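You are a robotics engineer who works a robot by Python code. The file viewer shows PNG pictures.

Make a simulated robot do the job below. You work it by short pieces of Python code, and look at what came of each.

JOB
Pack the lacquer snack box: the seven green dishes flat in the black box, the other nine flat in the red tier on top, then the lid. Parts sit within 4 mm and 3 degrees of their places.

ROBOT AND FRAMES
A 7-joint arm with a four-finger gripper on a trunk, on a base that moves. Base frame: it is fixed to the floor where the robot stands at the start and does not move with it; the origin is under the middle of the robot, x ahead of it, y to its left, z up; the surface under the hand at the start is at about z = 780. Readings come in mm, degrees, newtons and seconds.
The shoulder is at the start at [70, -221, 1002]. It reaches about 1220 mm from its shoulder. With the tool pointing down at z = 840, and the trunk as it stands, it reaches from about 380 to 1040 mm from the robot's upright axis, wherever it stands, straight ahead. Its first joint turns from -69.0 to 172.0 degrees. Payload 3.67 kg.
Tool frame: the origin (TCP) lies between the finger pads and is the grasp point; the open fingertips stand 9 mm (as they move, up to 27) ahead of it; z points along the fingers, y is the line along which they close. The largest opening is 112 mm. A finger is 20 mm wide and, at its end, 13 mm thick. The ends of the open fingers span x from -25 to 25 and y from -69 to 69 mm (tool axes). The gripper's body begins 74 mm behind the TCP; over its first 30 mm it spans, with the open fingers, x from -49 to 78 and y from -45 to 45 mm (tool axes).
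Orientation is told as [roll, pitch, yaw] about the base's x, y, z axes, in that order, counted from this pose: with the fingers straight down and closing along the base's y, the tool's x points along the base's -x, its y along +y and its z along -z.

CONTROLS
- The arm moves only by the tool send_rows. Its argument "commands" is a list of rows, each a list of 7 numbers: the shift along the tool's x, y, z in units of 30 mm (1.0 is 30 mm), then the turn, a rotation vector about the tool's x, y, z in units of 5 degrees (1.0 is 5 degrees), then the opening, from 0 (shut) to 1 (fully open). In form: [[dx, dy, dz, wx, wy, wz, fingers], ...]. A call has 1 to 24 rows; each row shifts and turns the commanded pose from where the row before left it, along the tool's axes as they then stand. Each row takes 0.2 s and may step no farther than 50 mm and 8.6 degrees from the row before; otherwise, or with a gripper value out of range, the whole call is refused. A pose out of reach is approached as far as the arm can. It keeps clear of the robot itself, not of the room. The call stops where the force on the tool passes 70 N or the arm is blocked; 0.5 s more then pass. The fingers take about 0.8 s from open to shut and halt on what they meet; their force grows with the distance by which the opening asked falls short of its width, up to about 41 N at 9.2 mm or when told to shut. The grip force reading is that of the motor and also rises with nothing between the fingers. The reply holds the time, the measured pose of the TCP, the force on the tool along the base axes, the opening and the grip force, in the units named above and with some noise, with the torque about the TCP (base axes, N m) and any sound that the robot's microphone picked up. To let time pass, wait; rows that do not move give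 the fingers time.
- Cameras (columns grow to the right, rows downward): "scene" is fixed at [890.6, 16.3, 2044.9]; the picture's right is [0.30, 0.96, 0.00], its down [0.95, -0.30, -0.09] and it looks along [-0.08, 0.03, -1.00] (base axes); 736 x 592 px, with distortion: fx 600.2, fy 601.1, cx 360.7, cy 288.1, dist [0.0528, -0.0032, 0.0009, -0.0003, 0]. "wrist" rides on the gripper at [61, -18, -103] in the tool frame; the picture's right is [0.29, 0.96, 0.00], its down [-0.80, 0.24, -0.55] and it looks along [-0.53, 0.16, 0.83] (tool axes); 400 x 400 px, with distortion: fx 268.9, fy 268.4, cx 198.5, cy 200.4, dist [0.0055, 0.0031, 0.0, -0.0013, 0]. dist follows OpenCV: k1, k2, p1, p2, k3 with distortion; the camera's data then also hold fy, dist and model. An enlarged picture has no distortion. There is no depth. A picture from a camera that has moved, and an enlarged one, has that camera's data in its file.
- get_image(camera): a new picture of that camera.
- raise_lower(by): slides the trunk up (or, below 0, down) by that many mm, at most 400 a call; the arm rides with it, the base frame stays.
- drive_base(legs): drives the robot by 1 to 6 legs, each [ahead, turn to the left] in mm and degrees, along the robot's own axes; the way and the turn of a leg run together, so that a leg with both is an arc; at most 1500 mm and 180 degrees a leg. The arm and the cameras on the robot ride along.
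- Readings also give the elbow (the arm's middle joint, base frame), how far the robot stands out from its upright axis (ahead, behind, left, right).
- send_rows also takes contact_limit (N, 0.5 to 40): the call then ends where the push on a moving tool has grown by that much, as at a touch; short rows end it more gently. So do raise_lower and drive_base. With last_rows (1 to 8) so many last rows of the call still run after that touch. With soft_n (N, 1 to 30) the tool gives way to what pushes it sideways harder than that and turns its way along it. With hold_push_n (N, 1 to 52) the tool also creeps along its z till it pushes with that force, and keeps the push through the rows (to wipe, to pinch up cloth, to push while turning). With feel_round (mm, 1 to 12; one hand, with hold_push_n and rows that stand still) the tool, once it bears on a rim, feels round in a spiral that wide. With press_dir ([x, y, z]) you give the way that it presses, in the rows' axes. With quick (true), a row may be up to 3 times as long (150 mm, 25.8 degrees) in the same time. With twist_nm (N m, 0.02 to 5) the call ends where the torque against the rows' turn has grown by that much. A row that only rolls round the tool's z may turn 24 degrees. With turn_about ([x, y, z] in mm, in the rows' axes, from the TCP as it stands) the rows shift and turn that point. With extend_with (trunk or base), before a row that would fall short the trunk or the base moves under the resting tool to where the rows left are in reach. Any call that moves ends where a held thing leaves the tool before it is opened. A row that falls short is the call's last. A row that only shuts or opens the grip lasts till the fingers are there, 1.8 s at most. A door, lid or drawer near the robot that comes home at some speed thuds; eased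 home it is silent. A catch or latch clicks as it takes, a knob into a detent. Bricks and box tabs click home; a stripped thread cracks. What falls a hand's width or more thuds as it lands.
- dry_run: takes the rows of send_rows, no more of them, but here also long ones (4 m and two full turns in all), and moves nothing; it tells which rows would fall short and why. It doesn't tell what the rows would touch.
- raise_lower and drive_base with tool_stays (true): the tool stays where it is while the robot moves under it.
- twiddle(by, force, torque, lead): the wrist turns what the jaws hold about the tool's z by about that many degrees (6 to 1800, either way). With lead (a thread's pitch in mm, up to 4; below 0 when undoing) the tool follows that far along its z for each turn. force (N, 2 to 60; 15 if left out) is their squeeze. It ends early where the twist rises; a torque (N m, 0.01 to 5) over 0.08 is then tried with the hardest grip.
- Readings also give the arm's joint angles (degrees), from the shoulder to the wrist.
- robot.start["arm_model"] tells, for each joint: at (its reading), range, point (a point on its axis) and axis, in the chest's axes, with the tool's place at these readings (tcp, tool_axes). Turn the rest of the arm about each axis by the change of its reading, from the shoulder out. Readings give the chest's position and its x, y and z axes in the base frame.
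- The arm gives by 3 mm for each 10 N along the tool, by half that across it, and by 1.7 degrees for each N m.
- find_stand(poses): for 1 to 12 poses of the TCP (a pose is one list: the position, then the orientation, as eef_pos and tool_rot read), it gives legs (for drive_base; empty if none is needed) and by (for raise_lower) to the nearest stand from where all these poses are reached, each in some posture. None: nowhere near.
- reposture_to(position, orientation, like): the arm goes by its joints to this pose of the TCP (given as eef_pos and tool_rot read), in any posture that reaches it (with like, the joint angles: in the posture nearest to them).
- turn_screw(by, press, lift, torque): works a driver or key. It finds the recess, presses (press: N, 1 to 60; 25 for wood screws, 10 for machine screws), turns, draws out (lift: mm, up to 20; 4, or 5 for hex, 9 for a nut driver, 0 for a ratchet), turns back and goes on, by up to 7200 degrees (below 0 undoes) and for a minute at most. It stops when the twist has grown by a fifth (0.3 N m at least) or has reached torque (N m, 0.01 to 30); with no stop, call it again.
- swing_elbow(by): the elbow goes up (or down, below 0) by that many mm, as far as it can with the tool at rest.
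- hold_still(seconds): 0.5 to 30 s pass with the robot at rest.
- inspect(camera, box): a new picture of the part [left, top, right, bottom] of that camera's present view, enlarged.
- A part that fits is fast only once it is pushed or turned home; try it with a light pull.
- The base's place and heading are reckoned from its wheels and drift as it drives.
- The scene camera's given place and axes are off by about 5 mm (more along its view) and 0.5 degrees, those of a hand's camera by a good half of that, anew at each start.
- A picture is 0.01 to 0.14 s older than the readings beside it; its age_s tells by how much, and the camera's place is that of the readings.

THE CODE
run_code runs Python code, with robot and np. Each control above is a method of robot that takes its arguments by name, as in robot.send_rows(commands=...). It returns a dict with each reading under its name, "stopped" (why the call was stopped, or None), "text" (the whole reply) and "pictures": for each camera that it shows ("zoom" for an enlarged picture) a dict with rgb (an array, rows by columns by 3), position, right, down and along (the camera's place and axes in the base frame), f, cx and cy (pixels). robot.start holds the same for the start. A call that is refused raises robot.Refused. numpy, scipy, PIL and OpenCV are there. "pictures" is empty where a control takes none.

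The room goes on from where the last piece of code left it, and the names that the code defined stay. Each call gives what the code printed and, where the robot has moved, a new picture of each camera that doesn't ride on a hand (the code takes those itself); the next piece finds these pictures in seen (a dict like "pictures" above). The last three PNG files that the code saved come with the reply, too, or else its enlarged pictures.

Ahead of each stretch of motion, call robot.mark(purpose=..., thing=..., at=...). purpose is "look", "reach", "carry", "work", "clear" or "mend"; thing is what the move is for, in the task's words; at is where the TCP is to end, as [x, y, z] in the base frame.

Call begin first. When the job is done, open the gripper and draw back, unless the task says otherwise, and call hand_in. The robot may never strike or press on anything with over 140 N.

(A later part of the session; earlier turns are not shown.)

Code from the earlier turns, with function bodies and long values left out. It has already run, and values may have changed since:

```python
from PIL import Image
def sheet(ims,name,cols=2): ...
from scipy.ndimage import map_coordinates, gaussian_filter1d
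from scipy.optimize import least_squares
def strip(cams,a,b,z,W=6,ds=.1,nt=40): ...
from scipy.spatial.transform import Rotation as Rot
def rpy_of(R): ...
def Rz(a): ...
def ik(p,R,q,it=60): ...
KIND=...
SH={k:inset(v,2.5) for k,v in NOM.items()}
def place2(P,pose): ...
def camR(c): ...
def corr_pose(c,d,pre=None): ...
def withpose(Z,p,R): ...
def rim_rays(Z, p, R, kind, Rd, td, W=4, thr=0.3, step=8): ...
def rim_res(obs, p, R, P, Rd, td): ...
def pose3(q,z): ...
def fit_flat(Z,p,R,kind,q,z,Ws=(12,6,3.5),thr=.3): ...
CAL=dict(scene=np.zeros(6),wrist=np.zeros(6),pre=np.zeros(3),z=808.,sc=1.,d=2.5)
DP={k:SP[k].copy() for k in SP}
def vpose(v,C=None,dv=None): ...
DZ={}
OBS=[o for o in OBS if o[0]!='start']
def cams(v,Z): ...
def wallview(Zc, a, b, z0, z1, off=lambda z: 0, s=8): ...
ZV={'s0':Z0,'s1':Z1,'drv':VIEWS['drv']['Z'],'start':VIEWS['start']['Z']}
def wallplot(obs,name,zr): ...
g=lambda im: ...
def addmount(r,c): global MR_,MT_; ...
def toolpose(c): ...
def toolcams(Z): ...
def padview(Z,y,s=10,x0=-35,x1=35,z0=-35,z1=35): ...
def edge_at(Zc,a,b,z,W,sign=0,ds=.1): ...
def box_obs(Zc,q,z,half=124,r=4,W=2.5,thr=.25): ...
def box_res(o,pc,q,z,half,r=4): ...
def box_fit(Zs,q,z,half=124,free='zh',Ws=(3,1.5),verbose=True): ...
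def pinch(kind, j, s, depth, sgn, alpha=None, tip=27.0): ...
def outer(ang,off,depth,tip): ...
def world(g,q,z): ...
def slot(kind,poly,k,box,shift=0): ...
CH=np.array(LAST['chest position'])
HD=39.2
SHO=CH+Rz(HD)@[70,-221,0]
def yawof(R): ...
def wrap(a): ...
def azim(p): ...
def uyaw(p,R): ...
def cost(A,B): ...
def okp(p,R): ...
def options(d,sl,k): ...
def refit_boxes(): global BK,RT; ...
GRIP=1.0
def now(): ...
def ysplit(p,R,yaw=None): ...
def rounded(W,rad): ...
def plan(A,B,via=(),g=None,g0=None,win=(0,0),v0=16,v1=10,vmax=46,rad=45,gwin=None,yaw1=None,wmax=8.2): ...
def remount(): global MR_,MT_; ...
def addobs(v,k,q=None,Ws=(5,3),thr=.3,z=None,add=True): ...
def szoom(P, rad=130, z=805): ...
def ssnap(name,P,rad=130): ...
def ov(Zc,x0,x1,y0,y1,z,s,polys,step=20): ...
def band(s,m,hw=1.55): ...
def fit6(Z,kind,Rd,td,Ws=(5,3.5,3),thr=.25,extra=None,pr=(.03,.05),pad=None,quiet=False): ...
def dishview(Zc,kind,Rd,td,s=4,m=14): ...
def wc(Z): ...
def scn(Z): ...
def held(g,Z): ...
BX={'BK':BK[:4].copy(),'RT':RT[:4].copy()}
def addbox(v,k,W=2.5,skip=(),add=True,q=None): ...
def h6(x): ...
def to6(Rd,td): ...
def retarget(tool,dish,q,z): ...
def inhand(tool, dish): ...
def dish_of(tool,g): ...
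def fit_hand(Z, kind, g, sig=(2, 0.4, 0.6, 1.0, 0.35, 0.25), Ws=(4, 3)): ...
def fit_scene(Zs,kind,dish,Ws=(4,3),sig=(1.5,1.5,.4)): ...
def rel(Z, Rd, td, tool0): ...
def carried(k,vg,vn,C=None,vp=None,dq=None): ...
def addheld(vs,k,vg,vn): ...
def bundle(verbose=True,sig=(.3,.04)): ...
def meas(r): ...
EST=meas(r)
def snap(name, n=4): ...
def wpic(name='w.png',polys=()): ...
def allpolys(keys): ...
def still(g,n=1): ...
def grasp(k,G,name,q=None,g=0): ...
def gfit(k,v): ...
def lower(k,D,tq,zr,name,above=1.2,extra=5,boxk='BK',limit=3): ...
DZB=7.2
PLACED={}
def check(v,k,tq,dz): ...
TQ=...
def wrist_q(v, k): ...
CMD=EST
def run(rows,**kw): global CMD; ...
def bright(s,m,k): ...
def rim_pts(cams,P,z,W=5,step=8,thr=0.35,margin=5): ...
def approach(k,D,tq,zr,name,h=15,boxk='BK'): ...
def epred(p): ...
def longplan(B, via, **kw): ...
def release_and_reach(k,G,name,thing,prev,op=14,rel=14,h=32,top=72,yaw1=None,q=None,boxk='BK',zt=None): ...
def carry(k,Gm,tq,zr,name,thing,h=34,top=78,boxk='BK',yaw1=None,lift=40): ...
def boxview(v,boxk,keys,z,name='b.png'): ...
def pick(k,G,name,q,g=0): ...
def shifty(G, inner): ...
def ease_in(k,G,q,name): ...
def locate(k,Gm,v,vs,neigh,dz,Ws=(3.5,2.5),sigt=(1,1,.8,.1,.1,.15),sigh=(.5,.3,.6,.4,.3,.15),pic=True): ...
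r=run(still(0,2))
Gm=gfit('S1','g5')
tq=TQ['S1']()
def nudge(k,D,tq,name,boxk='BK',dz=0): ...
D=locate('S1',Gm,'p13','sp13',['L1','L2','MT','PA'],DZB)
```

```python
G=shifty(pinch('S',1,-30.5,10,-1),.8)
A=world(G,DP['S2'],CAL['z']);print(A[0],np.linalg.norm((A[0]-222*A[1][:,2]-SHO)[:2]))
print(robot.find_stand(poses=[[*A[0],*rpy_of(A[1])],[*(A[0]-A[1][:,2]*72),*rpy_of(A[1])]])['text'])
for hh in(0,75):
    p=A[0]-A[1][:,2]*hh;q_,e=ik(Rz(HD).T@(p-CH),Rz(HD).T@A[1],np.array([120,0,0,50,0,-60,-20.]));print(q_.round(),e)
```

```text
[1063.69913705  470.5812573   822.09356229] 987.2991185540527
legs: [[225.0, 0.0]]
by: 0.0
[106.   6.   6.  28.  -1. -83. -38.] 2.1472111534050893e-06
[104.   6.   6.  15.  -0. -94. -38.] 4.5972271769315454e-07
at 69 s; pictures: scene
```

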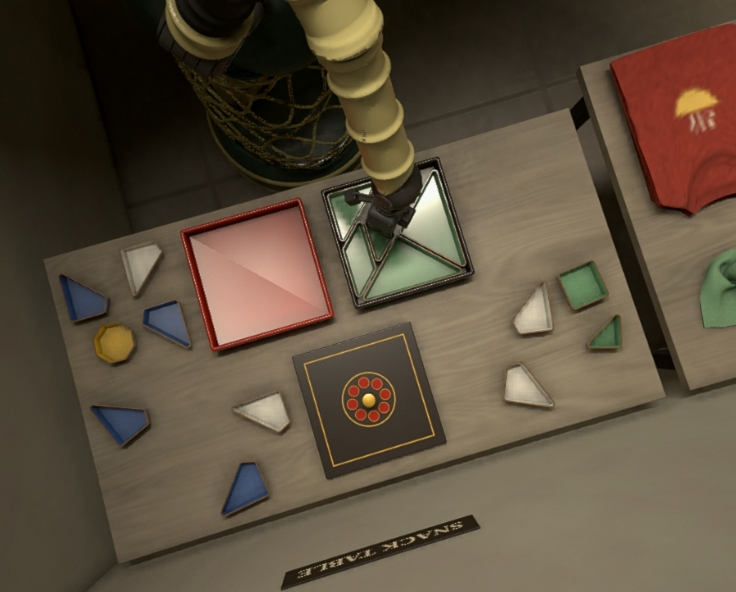

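```python
def torows(poses,start=None,g=None):
    p,R=start or CMD;rows=[]
    for P,Q in poses:
        rows.append([*(R.T@(P-p)/30),*(np.degrees(Rot.from_matrix(R.T@Q).as_rotvec())/5),GRIP if g is None else g]);p,R=P,Q
    return [[float(x) for x in r] for r in rows]
up=(CMD[0]-CMD[1][:,2]*72,CMD[1])
for hh in(72,50,35):
    print(hh,robot.dry_run(commands=torows([up,(A[0]-A[1][:,2]*hh,A[1]),(A[0]-A[1][:,2]*22,A[1]),A]))['text'])
```

```text
72 every row is in reach
50 every row is in reach
35 every row is in reach
at 69 s; pictures: scene
```

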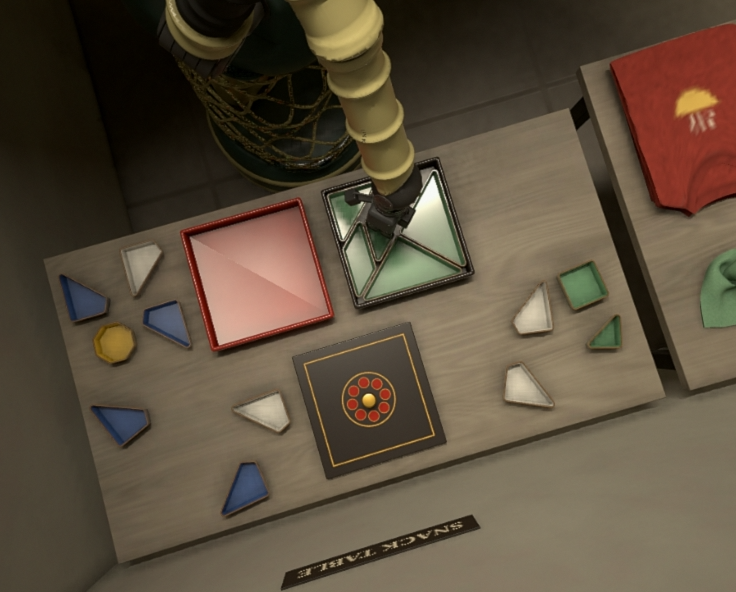

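```python
q=release_and_reach('S2',G,'a8','second small green triangle dish','small green triangle dish',op=9.5,rel=9.5,h=22,top=56)
for k in('L1','L2','MT','PA','S1'):check('sa8',k,TQ[k](),DZB)
A=world(G,q,CAL['z']);print((A[1].T@(EST[0]-A[0])).round(2))
```

```text
{'stopped': None, 'time': 69.8, 'eef_pos': [681.1, 115.9, 829.3], 'tool_rot': [-8.3, 0.1, 43.5], 'force': [-0.6, 0.4, 0.9], 'torque': [-0.02, 0.0, 0.01], 'width': 10.0, 'grip_force': 0.1, 'joint angles': [158.3, -2.3, -9.2, 135.4, -7.0, -22.0, -5.5]}
  tool [681.72 115.96 828.71] [-8.36  0.11 43.34]
  innov [-0.02 -0.07 -0.46] [0.06 0.18 0.08] EST [681.42 115.97 829.28] [-8.43  0.06 43.37] []
  meas-chain [ 4.58  0.72 -0.76  0.08  0.22 -0.3 ]
{'stopped': None, 'time': 73.9, 'eef_pos': [1066.3, 468.6, 846.5], 'tool_rot': [9.0, 0.1, 72.8], 'force': [0.1, -0.6, -0.1], 'torque': [-0.04, 0.0, 0.01], 'width': 10.0, 'grip_force': 0.0, 'joint angles': [105.8, 7.6, 11.3, 25.9, -6.0, -85.8, -36.5]}
  tool [1067.98  467.86  846.31] [ 8.9   0.15 72.74]
  innov [-1.99  0.95  1.93] [-0.07  0.21  0.13] EST [1067.35  468.13  846.2 ] [ 8.93  0.11 72.75] []
  meas-chain [ 4.77 -0.64  0.93 -0.03  0.32 -0.22]
  short of aim [ 0.5 -1.5  2.4]
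  wrist sees S2 [0. 0. 0.] [0 1] 9
sa8 L1p [707.67 219.87 178.61] d [0. 0. 0.] n [] e 9
    L1 off its place by [ 1.16 -0.22  0.22]
sa8 L2p [784.94 137.81  88.26] d [-0.09 -0.16  0.15] n [ 3  3 11] e 0.07
    L2 off its place by [ 0.71 -0.06 -0.14]
sa8 MTp [621.26  62.85 133.39] d [-0.39  0.12 -0.1 ] n [ 7  1 10] e 0.03
    MT off its place by [-0.79  0.46  0.  ]
sa8 PAp [731.36  48.81  -0.16] d [-0.2  -0.02  1.07] n [11  7  6  6] e 0.17
    PA off its place by [-0.37 -0.5   1.45]
sa8 S1p [704.94  96.81   1.25] d [0. 0. 0.] n [2 2 1] e 0.08
    S1 off its place by [ 1.8  -3.33  2.86]
[  1.27  -0.51 -24.47]
at 74 s; pictures: scene, w.png
```

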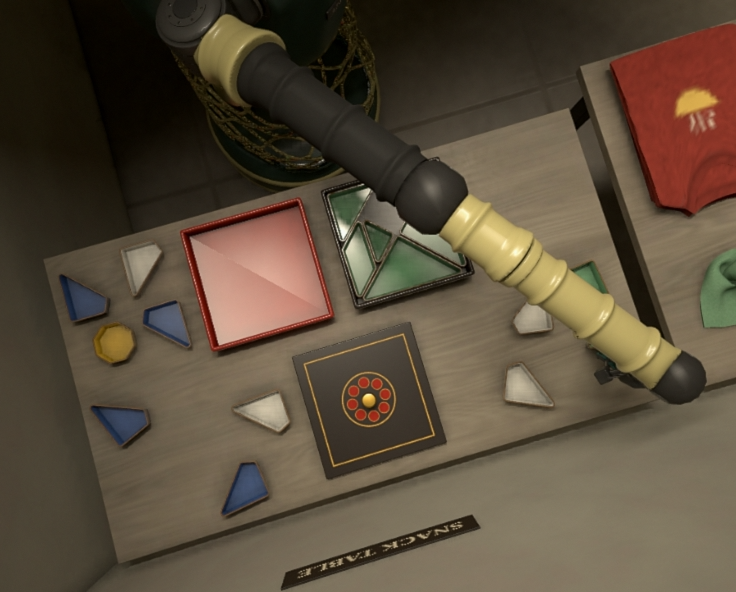

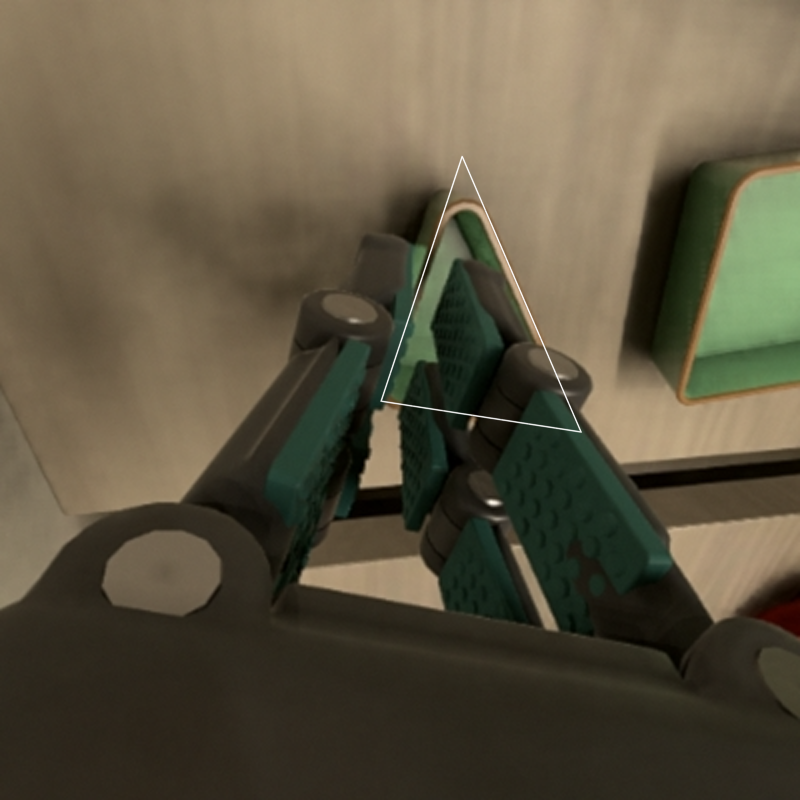

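```python
boxview('sa8','BK',['L1','L2','MT','PA','S1','S2','SQ'],CAL['z']+DZB)
pl=[place2(SH[KIND[k]],DP[k]) for k in('S2','SQ')]
Image.fromarray(ov(wc(ZV['a8']),900,1080,420,540,CAL['z'],6,pl)).save('a.png')
print(wrist_q('a8','SQ'))
```

```text
wrist sees SQ [-0.22  1.3  -0.38] [5 2 0 1] 0.11
[924.70918481 472.24089396  94.42610083]
at 74 s; pictures: b.png, a.png
```

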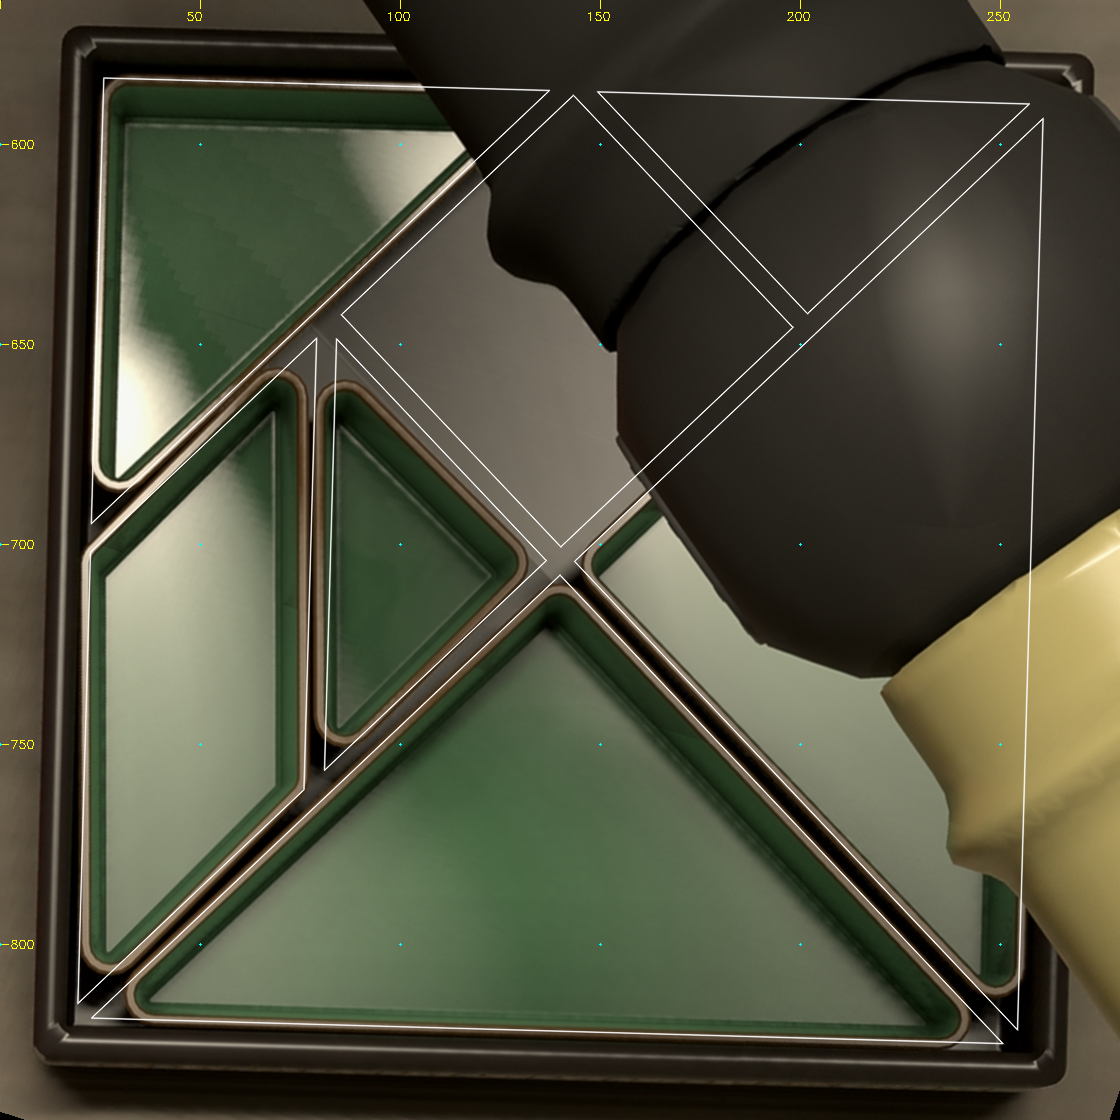

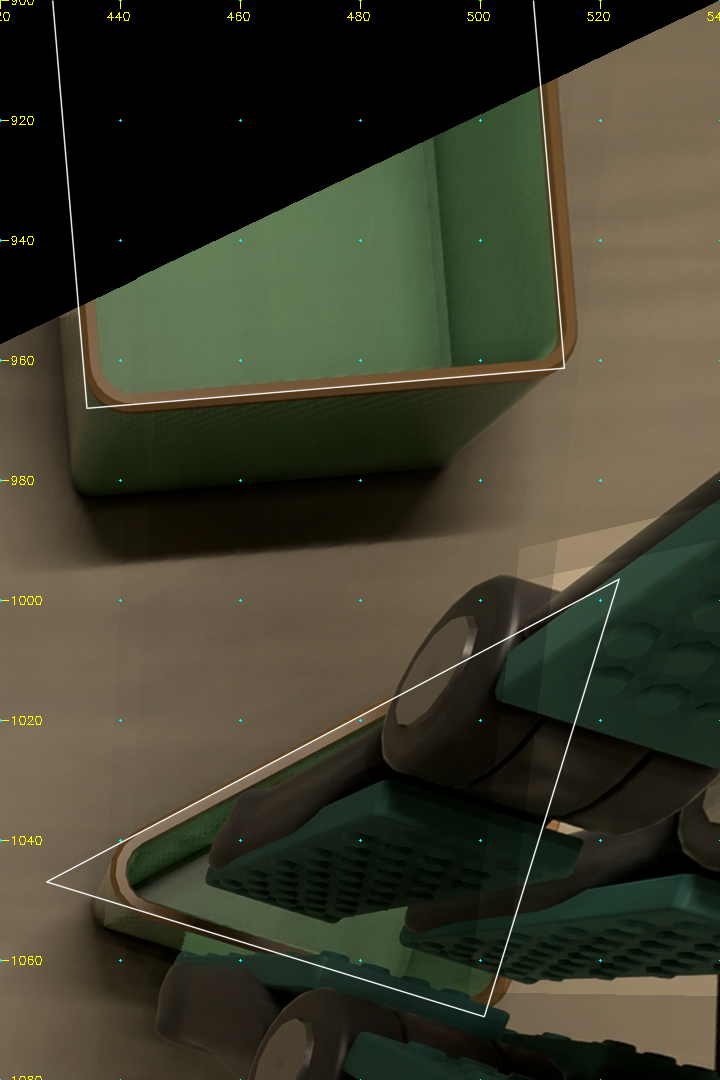

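```python
def ridge(s,m,k):
    # rim as a band that is redder than both its flanks; edges at half height
    ds=s[1]-s[0];A=gaussian_filter1d(np.log(m[:,0]+6),1);g=gaussian_filter1d(A,.2/ds,order=1)/ds;h=int(round(1.4*k/ds));w=int(.55*k/ds)
    from scipy.ndimage import maximum_filter1d
    up=maximum_filter1d(g,2*w+1);dn=maximum_filter1d(-g,2*w+1);n=h+w+1
    sc=np.full(len(s),-1.);sc[n:-n]=np.minimum(up[n-h:-n-h],dn[n+h:len(s)-n+h])
    ok=(m[:,0]>m[:,1]*1.03)&(m[:,0]>48);sc[~ok]=-1
    sc=gaussian_filter1d(sc,2);i=int(np.argmax(sc))
    if sc[i]<.3:return 0,0
    ia=i-h-w+int(np.argmax(g[i-h-w:i-h+w+1]));ib=i+h-w+int(np.argmin(g[i+h-w:i+h+w+1]))
    if (m[ia+4:ib-3,0]<m[ia+4:ib-3,1]*.99).any():return 0,0
    return (s[ia]+s[ib])/2,.9
def inner_edge(s,mm,k):
    A=np.log((mm[:,0]+2)/(mm[:,1]+2));g=gaussian_filter1d(A,3,order=1)*10;g[:9]=0;g[-23:]=0;ii=int(np.argmax(g))
    if g[ii]>.15 and A[ii-8]<-.03 and A[ii+8:ii+21].min()>.09 and mm[ii+8:ii+21].sum(1).max()>200: return s[ii]+1.65*k,.4
    return 0,0
def rim_pts(cams,P,z,W=5,step=8,thr=0.35,margin=5):
    out=[];n=len(P);pc=cams[0]['position'];isscene=np.linalg.norm(pc)>800
    for j in range(n):
        a,b=P[j],P[(j+1)%n];L=np.linalg.norm(b-a);t=(b-a)/L;nn=np.array([t[1],-t[0]])
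        tan=(a-pc[:2])@nn/(pc[2]-z);k=np.hypot(1,tan)
        def cut(i):
            u=P[(i-1)%n]-P[i%n];v=P[(i+1)%n]-P[i%n];ang=np.arccos(u@v/np.linalg.norm(u)/np.linalg.norm(v))
            return 5.5/np.tan(ang/2)+1
        l0,l1=cut(j),L-cut(j+1);m=max(2,int((l1-l0)/step));e=np.linspace(l0,l1,m+1)
        for i in range(m):
            s,I=strip(cams,a+t*e[i],a+t*e[i+1],z,W=W+1.2,nt=14)
            if np.isnan(I).any():continue
            mm=I.mean(0);o,sc=band(s,mm,1.55*k)
            if sc<=thr and isscene: o,sc=bright(s,mm,k)
            if sc<=thr and k<1.5: o,sc=ridge(s,mm,k)
            if sc<=thr: o,sc=inner_edge(s,mm,k)
            if sc>thr: out.append((j,*(a+t*(e[i]+e[i+1])/2+nn*o),sc))
    return np.array(out)
PLACED['S1']=TQ['S1']()+[.7,-2.5,1];PLACED['PA']=TQ['PA']()+[0,-1,1.5]
def check(v,k,tq,dz):
    DZ[k+'p']=dz;p,R=vpose(v);q,o,e=fit_flat(ZV[v],p,R,KIND[k],PLACED.get(k,tq),CAL['z']+dz,Ws=(3,2.2,2.2),thr=.2)
    PLACED[k]=q;DP[k+'p']=q;print('   ',k,'off its place by',(q-tq).round(2),np.bincount(o[:,0].astype(int)),round(e,2))
for k in('L2','MT','PA','S1'):check('sa8',k,TQ[k](),DZB)
def boxview(v,boxk,keys,z,name='b.png',fitted=False):
    c=BX[boxk];Image.fromarray(ov(cams(v,ZV[v]),round(c[0])-140,round(c[0])+140,round(c[1])-140,round(c[1])+140,z,4,[place2(SH[KIND[k]],PLACED[k] if fitted else TQ[k]()) for k in keys],step=50)).save(name)
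boxview('sa8','BK',['L1','L2','MT','PA','S1'],CAL['z']+DZB,fitted=True)
q=wrist_q('a8','S2');wrist_q('a8','SQ')
```

```text
L2 off its place by [ 0.47  0.11 -0.08] [20 17 17] 0.06
    MT off its place by [-0.41  0.27  0.07] [15 10 11] 0.19
    PA off its place by [-0.24 -0.61  1.54] [11  7 11  7] 0.21
    S1 off its place by [ 1.67 -3.07  1.72] [9 6 6] 0.05
  wrist sees S2 [0.16 1.8  0.03] [5 1] 0.01
  wrist sees SQ [0.09 1.45 0.29] [8 4 0 1] 0.1
at 74 s; pictures: b.png
```

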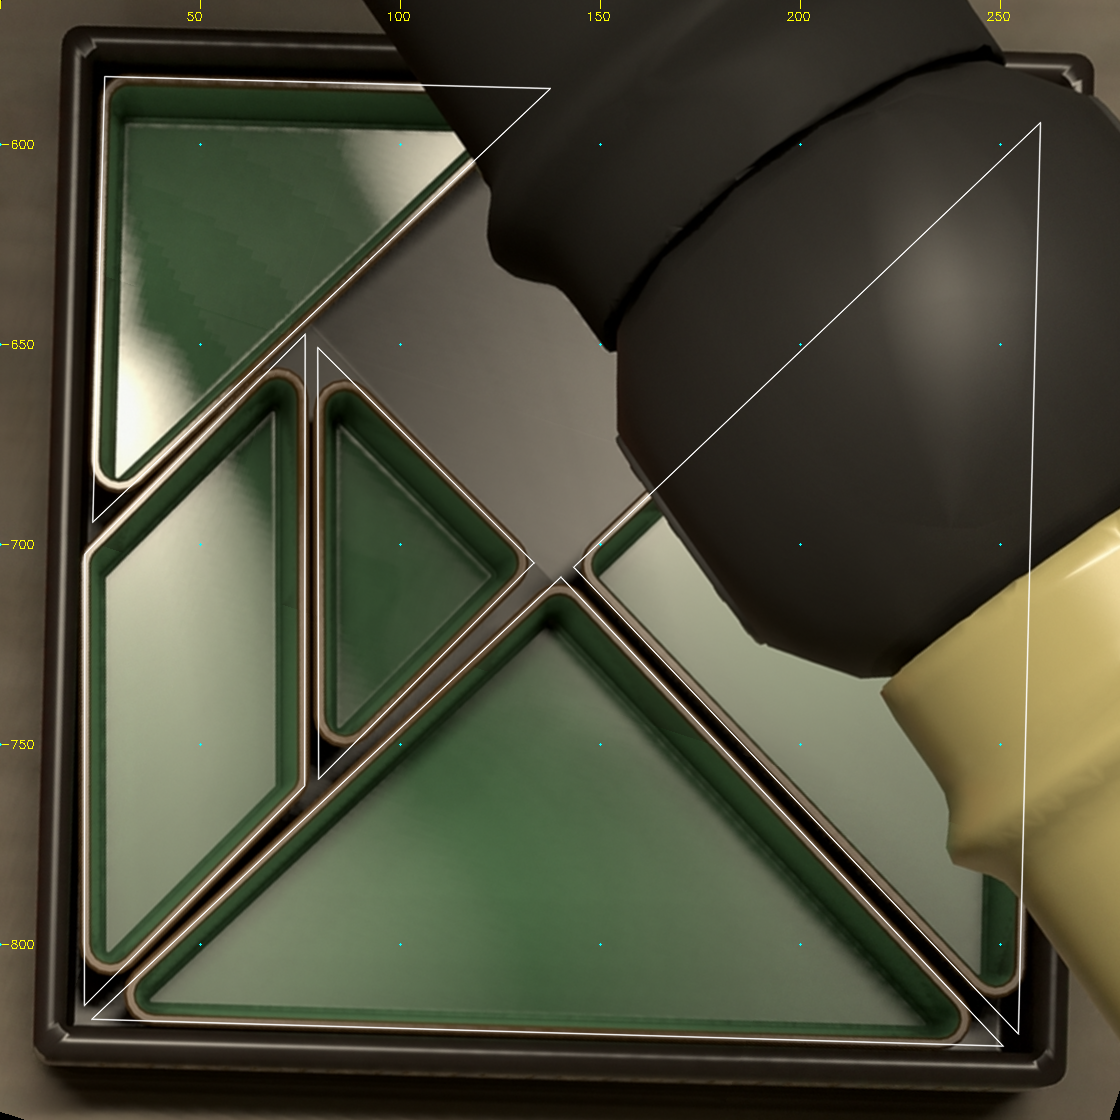

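```python
addobs('a8','S2');addobs('a8','SQ')
G=shifty(pinch('S',1,-30,7,-1),.8)
q=DP['S2']+[.15,1.65,0]
robot.mark(purpose='reach',thing='second small green triangle dish',at=world(G,q,CAL['z'])[0].round().tolist())
r=ease_in('S2',G,q,'a9')
```

```text
a8 S2 [1037.4   485.47  -62.09] d [0.16 1.8  0.03] n [5 1] e 0.01
a8 SQ [925.01 472.4   95.1 ] d [0.08 1.45 0.29] n [8 4 0 1] e 0.1
{'stopped': None, 'time': 75.1, 'eef_pos': [1064.0, 472.7, 824.9], 'tool_rot': [8.3, 0.1, 72.8], 'force': [-0.7, -0.1, 0.4], 'torque': [0.01, 0.01, -0.01], 'width': 10.0, 'grip_force': 0.0, 'joint angles': [105.3, 7.3, 11.2, 27.3, -6.1, -83.5, -36.2]}
  tool [1065.35  470.94  824.71] [ 8.33 -0.07 72.73]
  innov [ 0.25 -0.76 -0.26] [-0.13 -0.36 -0.11] EST [1064.57  472.16  824.92] [ 8.49  0.01 72.81] []
  meas-chain [ 5.13 -1.49  0.49 -0.14 -0.07 -0.35]
  wrist sees S2 [0.05 1.75 0.13] [4 1] 0.0
  off in tool axes [ 0.49 -0.38  0.08]
at 75 s; pictures: scene, w.png
```

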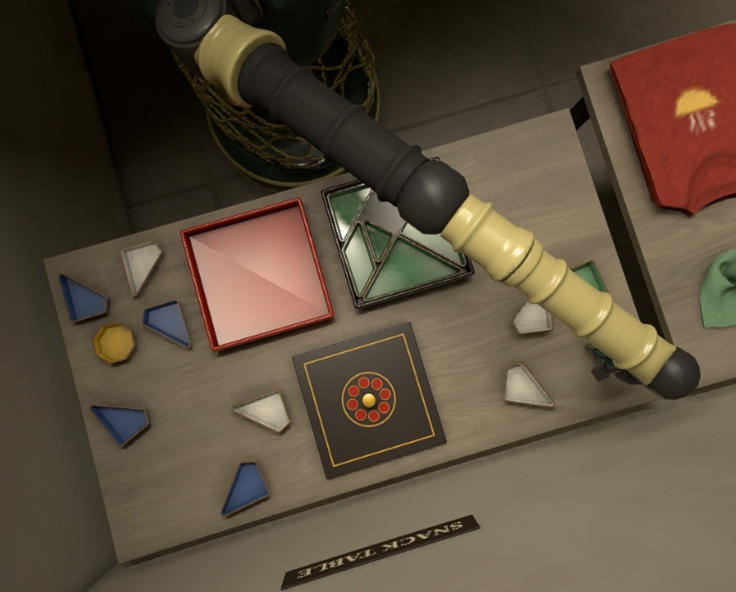

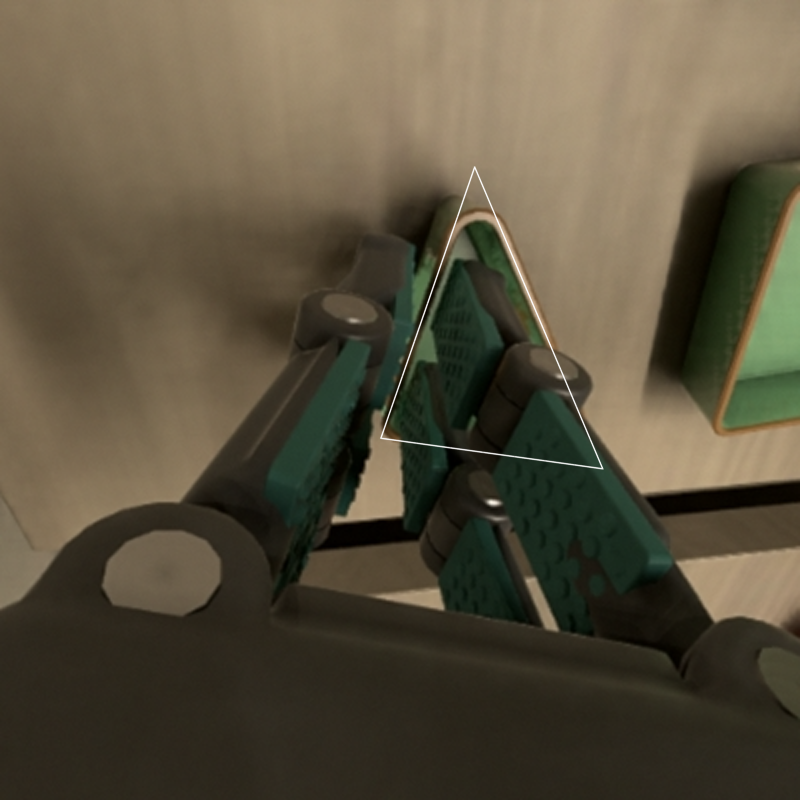

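```python
r=run(still(0,2));snap('g6')
qq=addobs('g6','S2g',DP['S2']+[1.0,1.6,0],Ws=(3,2.5),thr=.25);print((qq-DP['S2']).round(2))
Gm=inhand(toolpose(ZV['g6'][0]),pose3(qq,CAL['z']));G_=pinch('S',1,-30,7,-1);print('grip vs plan',(G_[1].T@(Gm[0]-G_[0])).round(2),np.degrees(Rot.from_matrix(G_[1].T@Gm[1]).as_rotvec()).round(2))
sheet([dishview(wc(ZV['g6']),'S',*dish_of(EST,Gm),s=8)],'a.png',1)
```

```text
{'stopped': None, 'time': 75.9, 'eef_pos': [1064.5, 473.4, 824.2], 'tool_rot': [8.3, 0.1, 72.8], 'force': [-0.1, 0.9, -0.7], 'torque': [0.0, 0.01, 0.03], 'width': 3.6, 'grip_force': 37.1, 'joint angles': [105.3, 7.3, 11.2, 27.5, -6.1, -83.4, -36.2]}
  tool [1064.86  471.27  823.6 ] [ 8.43  0.18 72.74]
  innov [ 0.11  0.18 -1.02] [-0.17 -0.08 -0.04] EST [1064.62  472.24  824.46] [ 8.43  0.07 72.8 ] []
  meas-chain [ 5.13 -0.97 -0.41 -0.25  0.01 -0.34]
g6 S2g [1039.12  485.58  -62.67] d [0. 0. 0.] n [7 1] e 0.02
[ 1.89  1.91 -0.54]
grip vs plan [0.76 0.35 0.78] [ 0.27  0.14 -0.45]
at 76 s; pictures: scene, a.png
```

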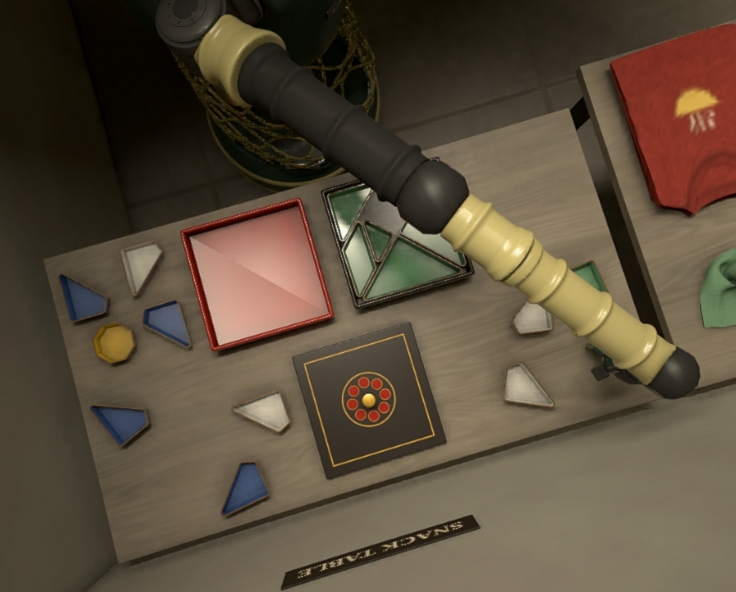

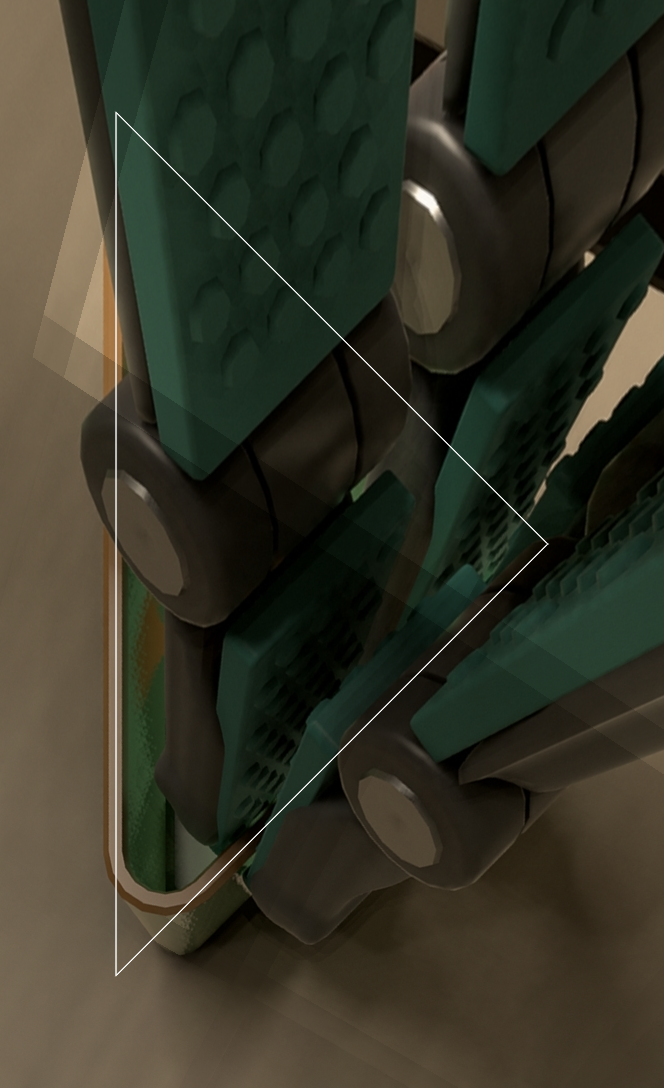

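```python
OBS.pop()
Gm=inhand(toolpose(ZV['g6'][0]),pose3(qq+[-.1,-.1,.35],CAL['z']))
tq=TQ['S2']()
D=carry('S2',Gm,tq,CAL['z']+DZB,'p14','second small green triangle dish',h=34,top=62)
D=locate('S2',Gm,'p14','sp14',['L1','L2','MT','PA','S1'],DZB,sigh=(.7,.4,.8,.5,.4,.3));print(tq)
addbox('p14','BK',W=3,add=False)
```

```text
{'stopped': None, 'time': 79.9, 'eef_pos': [620.3, 179.0, 865.8], 'tool_rot': [8.4, 0.0, 43.8], 'force': [0.8, 0.1, -0.1], 'torque': [-0.02, -0.03, -0.01], 'width': 3.6, 'grip_force': 37.6, 'joint angles': [163.9, 8.6, -0.3, 135.4, 0.3, -29.3, -7.5]}
  tool [621.33 179.72 865.69] [ 8.33 -0.06 43.83]
  innov [ 0.01 -0.19 -2.  ] [ 0.2  -0.08  0.31] EST [620.82 179.38 865.95] [ 8.35  0.   43.77] []
  meas-chain [ 3.51  1.3  -0.58  0.04 -0.02 -0.  ]
  in hand [ 0.46  0.05  0.03 -0.02  0.02  0.06] [(0, 10, -0.03), (1, 2, -0.14)]
  scene: nothing seen
  dish [604.9  203.38 846.87  -0.01  -0.1  -91.35] target [605.98 202.9  -91.61] 812.61
sp14 BK [(1, 15, [-0.94, -0.77, -0.7]), (2, 15, [-0.0, 0.0, 0.02]), (3, 7, [0.11, 0.12, 0.12])]
  tool corr [-0.31 -0.57 -0.17 -0.01  0.01 -0.09] hand [ 0.42  0.04  0.16 -0.05  0.02  0.12]
     held [(0, 11, -0.09), (1, 4, -0.13)]     scene [(2, 1, -0.24)]     L1 [(0, 2, -0.03), (1, 8, -0.02), (2, 10, 0.4)]     L2 [(1, 10, 0.09), (2, 1, 0.1)]     MT [(0, 4, -0.21)]     S1 [(2, 6, 0.03)]
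  dish [604.31 202.61 846.57  -0.01  -0.03 -91.55]
[605.98209767 202.899431   -91.60699051]
p14 BK [(2, 5, [-0.82, -0.8, -0.51]), (3, 9, [0.03, 0.04, 0.04])]
at 80 s; pictures: scene, a.png
```

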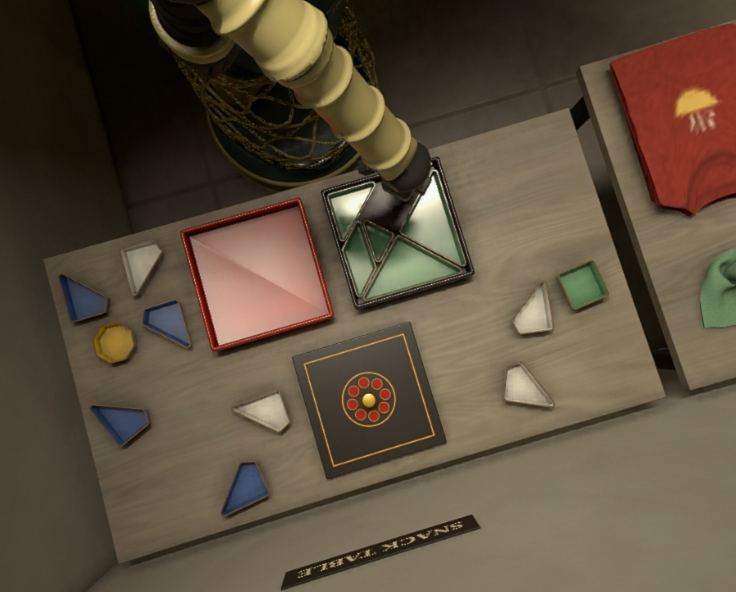

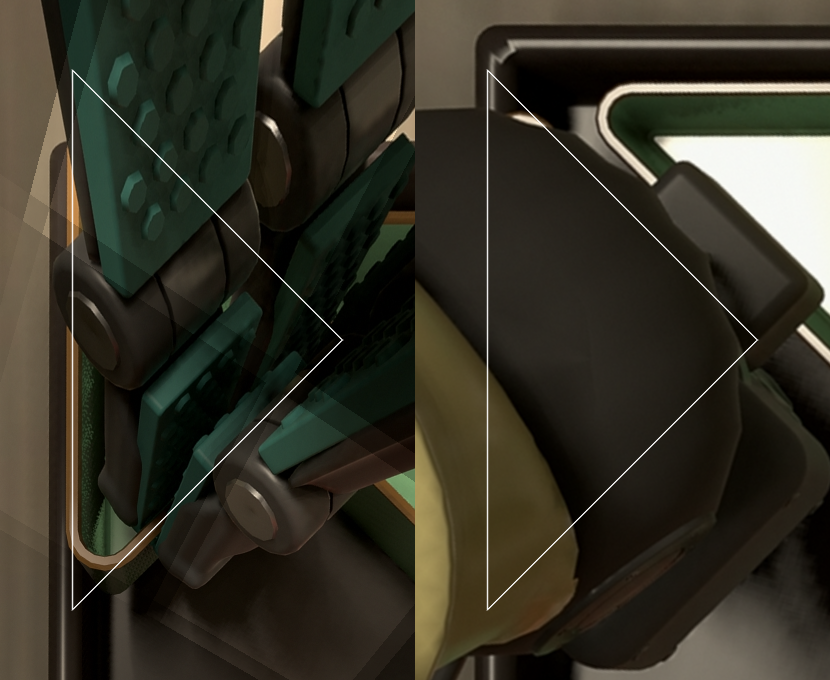

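```python
D=(D[0],D[1]+[.2,.2,0]);tq2=tq+[.1,.5,0]
D=approach('S2',D,tq2,CAL['z']+DZB,'p15',h=14)
D=locate('S2',Gm,'p15','sp15',['L1','L2','MT','PA','S1'],DZB,sigh=(.7,.4,.8,.5,.4,.3));print(tq2)
addbox('p15','BK',W=3,add=False);print(wc(ZV['p15'])[0]['position'])
```

```text
{'stopped': None, 'time': 80.9, 'eef_pos': [624.1, 179.3, 845.6], 'tool_rot': [8.4, 0.0, 43.8], 'force': [-0.2, 0.3, -1.2], 'torque': [-0.01, 0.0, 0.01], 'width': 3.6, 'grip_force': 37.9, 'joint angles': [161.4, 8.9, -0.4, 135.5, 0.0, -26.8, -7.8]}
  tool [623.54 178.21 845.59] [ 8.34 -0.04 43.8 ]
  innov [ 1.45 -1.19 -0.39] [ 0.02 -0.03  0.09] EST [623.17 179.29 845.77] [ 8.38 -0.   43.76] []
  meas-chain [ 4.96  0.13 -0.77  0.03 -0.04  0.04]
  scene: nothing seen
  dish [606.87 202.73 826.39   0.01  -0.02 -91.56] target [606.08 203.4  -91.61] 812.61
  tool corr [ 0.08 -0.74 -0.23 -0.03  0.    0.05] hand [ 0.18 -0.05 -0.07  0.01  0.04  0.04]
     held [(0, 11, 0.02), (1, 3, 0.1)]     scene [(1, 1, -1.52), (2, 1, 0.55)]     L1 [(0, 5, -0.15), (1, 6, -0.21), (2, 8, 0.43)]     L2 [(1, 9, 0.12)]     MT [(0, 4, -0.15)]     S1 [(2, 2, 0.13)]
  dish [607.24 202.39 826.5   -0.06  -0.07 -91.34]
[606.08209767 203.399431   -91.60699051]
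p15 BK [(2, 3, [-1.23, -1.23, -1.21]), (3, 9, [0.15, 0.15, 0.15])]
[603.42740006 110.69475679 946.04846469]
at 81 s; pictures: scene, a.png
```

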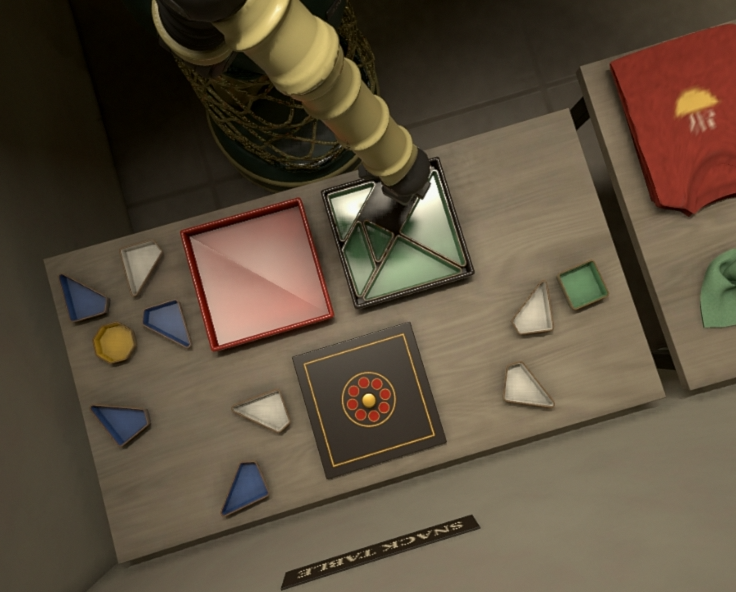

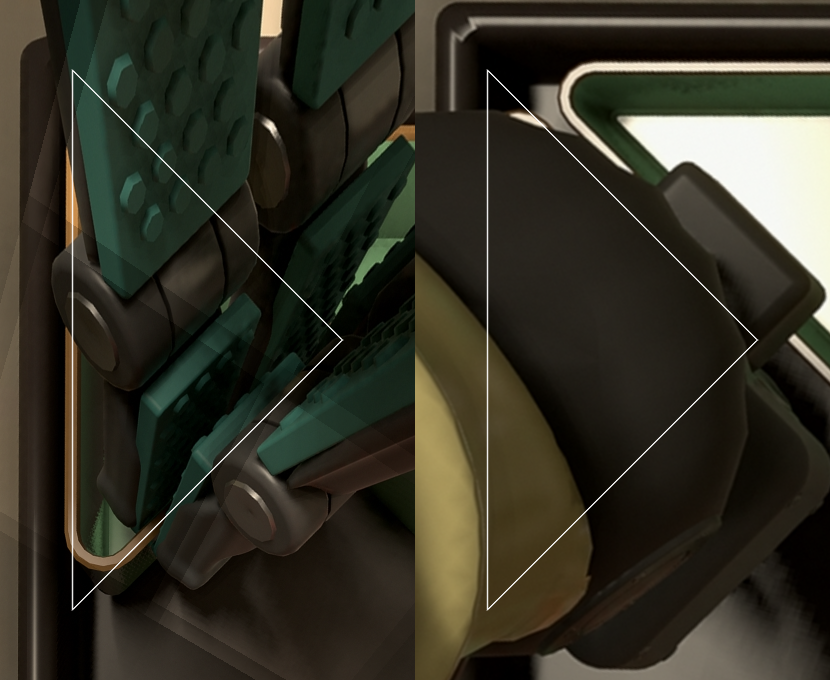

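```python
D=lower('S2',D,tq2+[.35,-.1,0],CAL['z']+DZB,'p16',extra=6,above=1.5)
D=locate('S2',Gm,'p16','sp16',['L1','L2','MT','PA','S1'],DZB,sigh=(.7,.4,.8,.5,.4,.3));print(tq)
addbox('p16','BK',W=3,add=False)
```

```text
{'stopped': "stopped in row 8: the force on the tool changed by as much as was asked; the commanded pose now lies on the row's line, as far along as the tool got", 'time': 83.0, 'eef_pos': [622.3, 181.2, 831.5], 'tool_rot': [8.5, 0.1, 43.3], 'force': [-0.4, 0.2, 1.4], 'torque': [-0.05, 0.04, 0.01], 'width': 3.6, 'grip_force': 38.3, 'joint angles': [159.7, 8.9, -0.3, 135.7, 0.2, -24.8, -7.7]}
  tool [622.21 179.13 832.46] [ 8.29  0.05 43.25]
  innov [-0.02  0.06  3.45] [-0.11  0.01 -0.21] EST [622.26 180.13 831.98] [ 8.43  0.03 43.39] []
  meas-chain [ 4.29  0.73  0.   -0.08 -0.02 -0.21]
  rows 9 of them slow 6
  scene: nothing seen
  dish [606.46 203.34 812.74  -0.05   0.   -91.7 ] target [606.43 203.3  -91.61] 812.61
sp16 BK [(1, 15, [-0.94, -0.77, -0.7]), (2, 15, [-0.0, 0.01, 0.02]), (3, 6, [0.11, 0.12, 0.13])]
  tool corr [ 0.24 -1.29 -0.36 -0.03  0.01  0.04] hand [ 0.16 -0.03 -0.09  0.    0.04 -0.  ]
     held [(0, 11, 0.05), (1, 3, 0.08)]     scene [(2, 1, 0.17)]     L1 [(0, 4, -0.32), (1, 6, -0.12), (2, 7, 0.48)]     L2 [(1, 8, 0.13)]     MT [(0, 4, -0.09)]
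  dish [606.61 202.81 812.64  -0.05   0.01 -91.68]
[605.98209767 202.899431   -91.60699051]
p16 BK [(2, 3, [-0.54, -0.54, -0.53]), (3, 9, [0.52, 0.61, 0.7])]
at 83 s; pictures: scene, a.png
```

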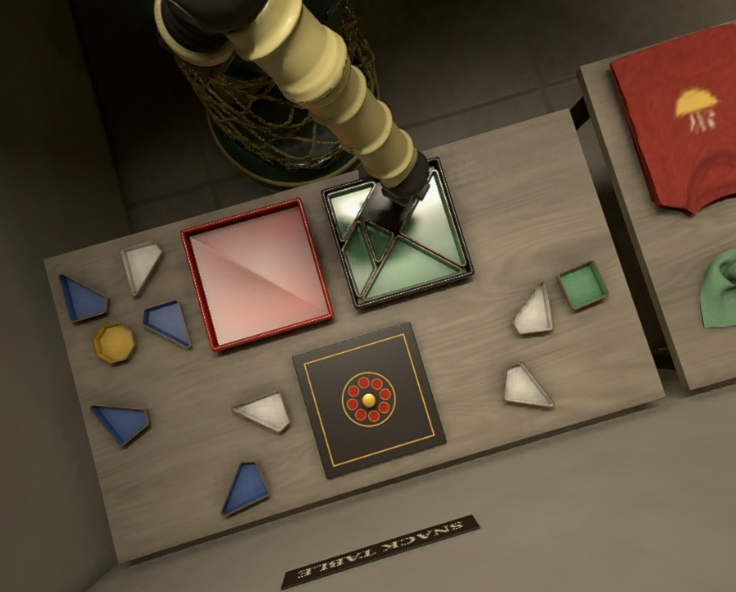

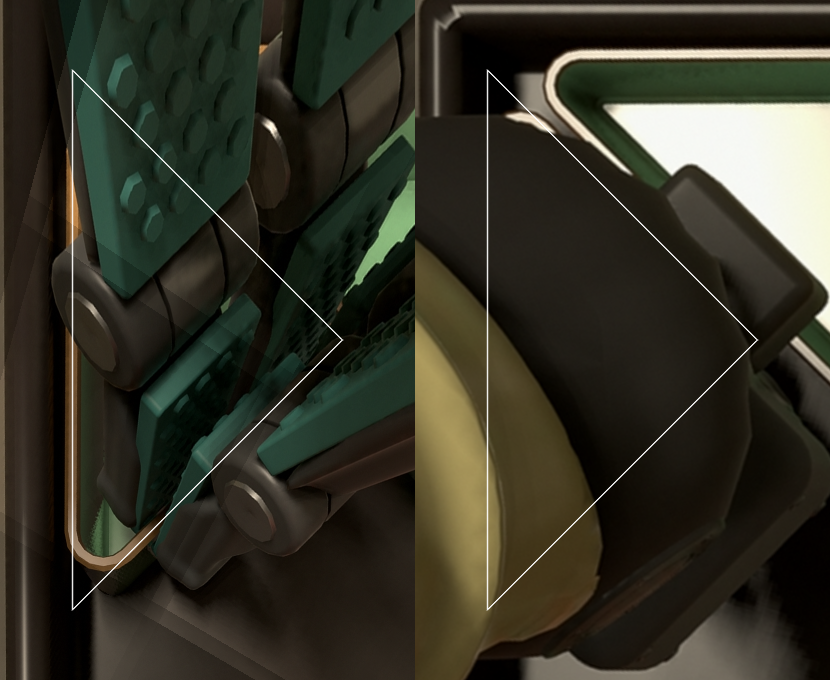

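```python
robot.mark(purpose='clear',thing='second small green triangle dish',at=(EST[0]-EST[1][:,2]*20).round().tolist())
r=run(still(11/112));snap('r1')
p,R=corr_pose(ZV['r1'][0],CAL['wrist']);p2,R2_=corr_pose(ZV['p16'][0],CAL['wrist'])
for v,pp,RR in(('p16',p2,R2_),('r1',p,R)):
    print(v,[(k,(fit_flat(ZV[v],pp,RR,KIND[k],PLACED.get(k,tq),CAL['z']+DZB,Ws=(3,2.5),thr=.25)[0]-PLACED.get(k,tq)).round(2)) for k in('S2','L1')]);addbox(v,'BK',W=3,add=False)
sheet([dishview(wc(ZV[v]),'S',*pose3(tq,CAL['z']+DZB),s=6) for v in('p16','r1')],'a.png')
```

```text
{'stopped': None, 'time': 83.5, 'eef_pos': [622.2, 179.9, 830.6], 'tool_rot': [8.5, 0.1, 43.3], 'force': [-0.4, -0.6, 0.0], 'torque': [0.01, 0.02, -0.03], 'width': 10.8, 'grip_force': 0.1, 'joint angles': [159.7, 8.9, -0.3, 135.8, 0.2, -24.8, -7.6]}
  tool [621.83 179.58 832.46] [ 8.35 -0.02 43.24]
  innov [-0.25 -0.39 -0.45] [-0.01  0.   -0.12] EST [622.16 179.97 831.79] [ 8.43  0.04 43.34] []
  meas-chain [ 4.05  0.3  -0.45 -0.04 -0.02 -0.22]
p16 [('S2', array([0.07, 1.51, 0.51])), ('L1', array([-0.33,  1.86, -0.59]))]
p16 BK [(2, 3, [-0.54, -0.54, -0.53]), (3, 9, [0.52, 0.61, 0.7])]
r1 [('S2', array([ 0.69,  0.81, -1.17])), ('L1', array([ 0.51,  1.54, -0.66]))]
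r1 BK [(2, 3, [-0.61, -0.6, -0.6]), (3, 9, [-0.05, 0.01, 0.06])]
at 84 s; pictures: scene, a.png
```

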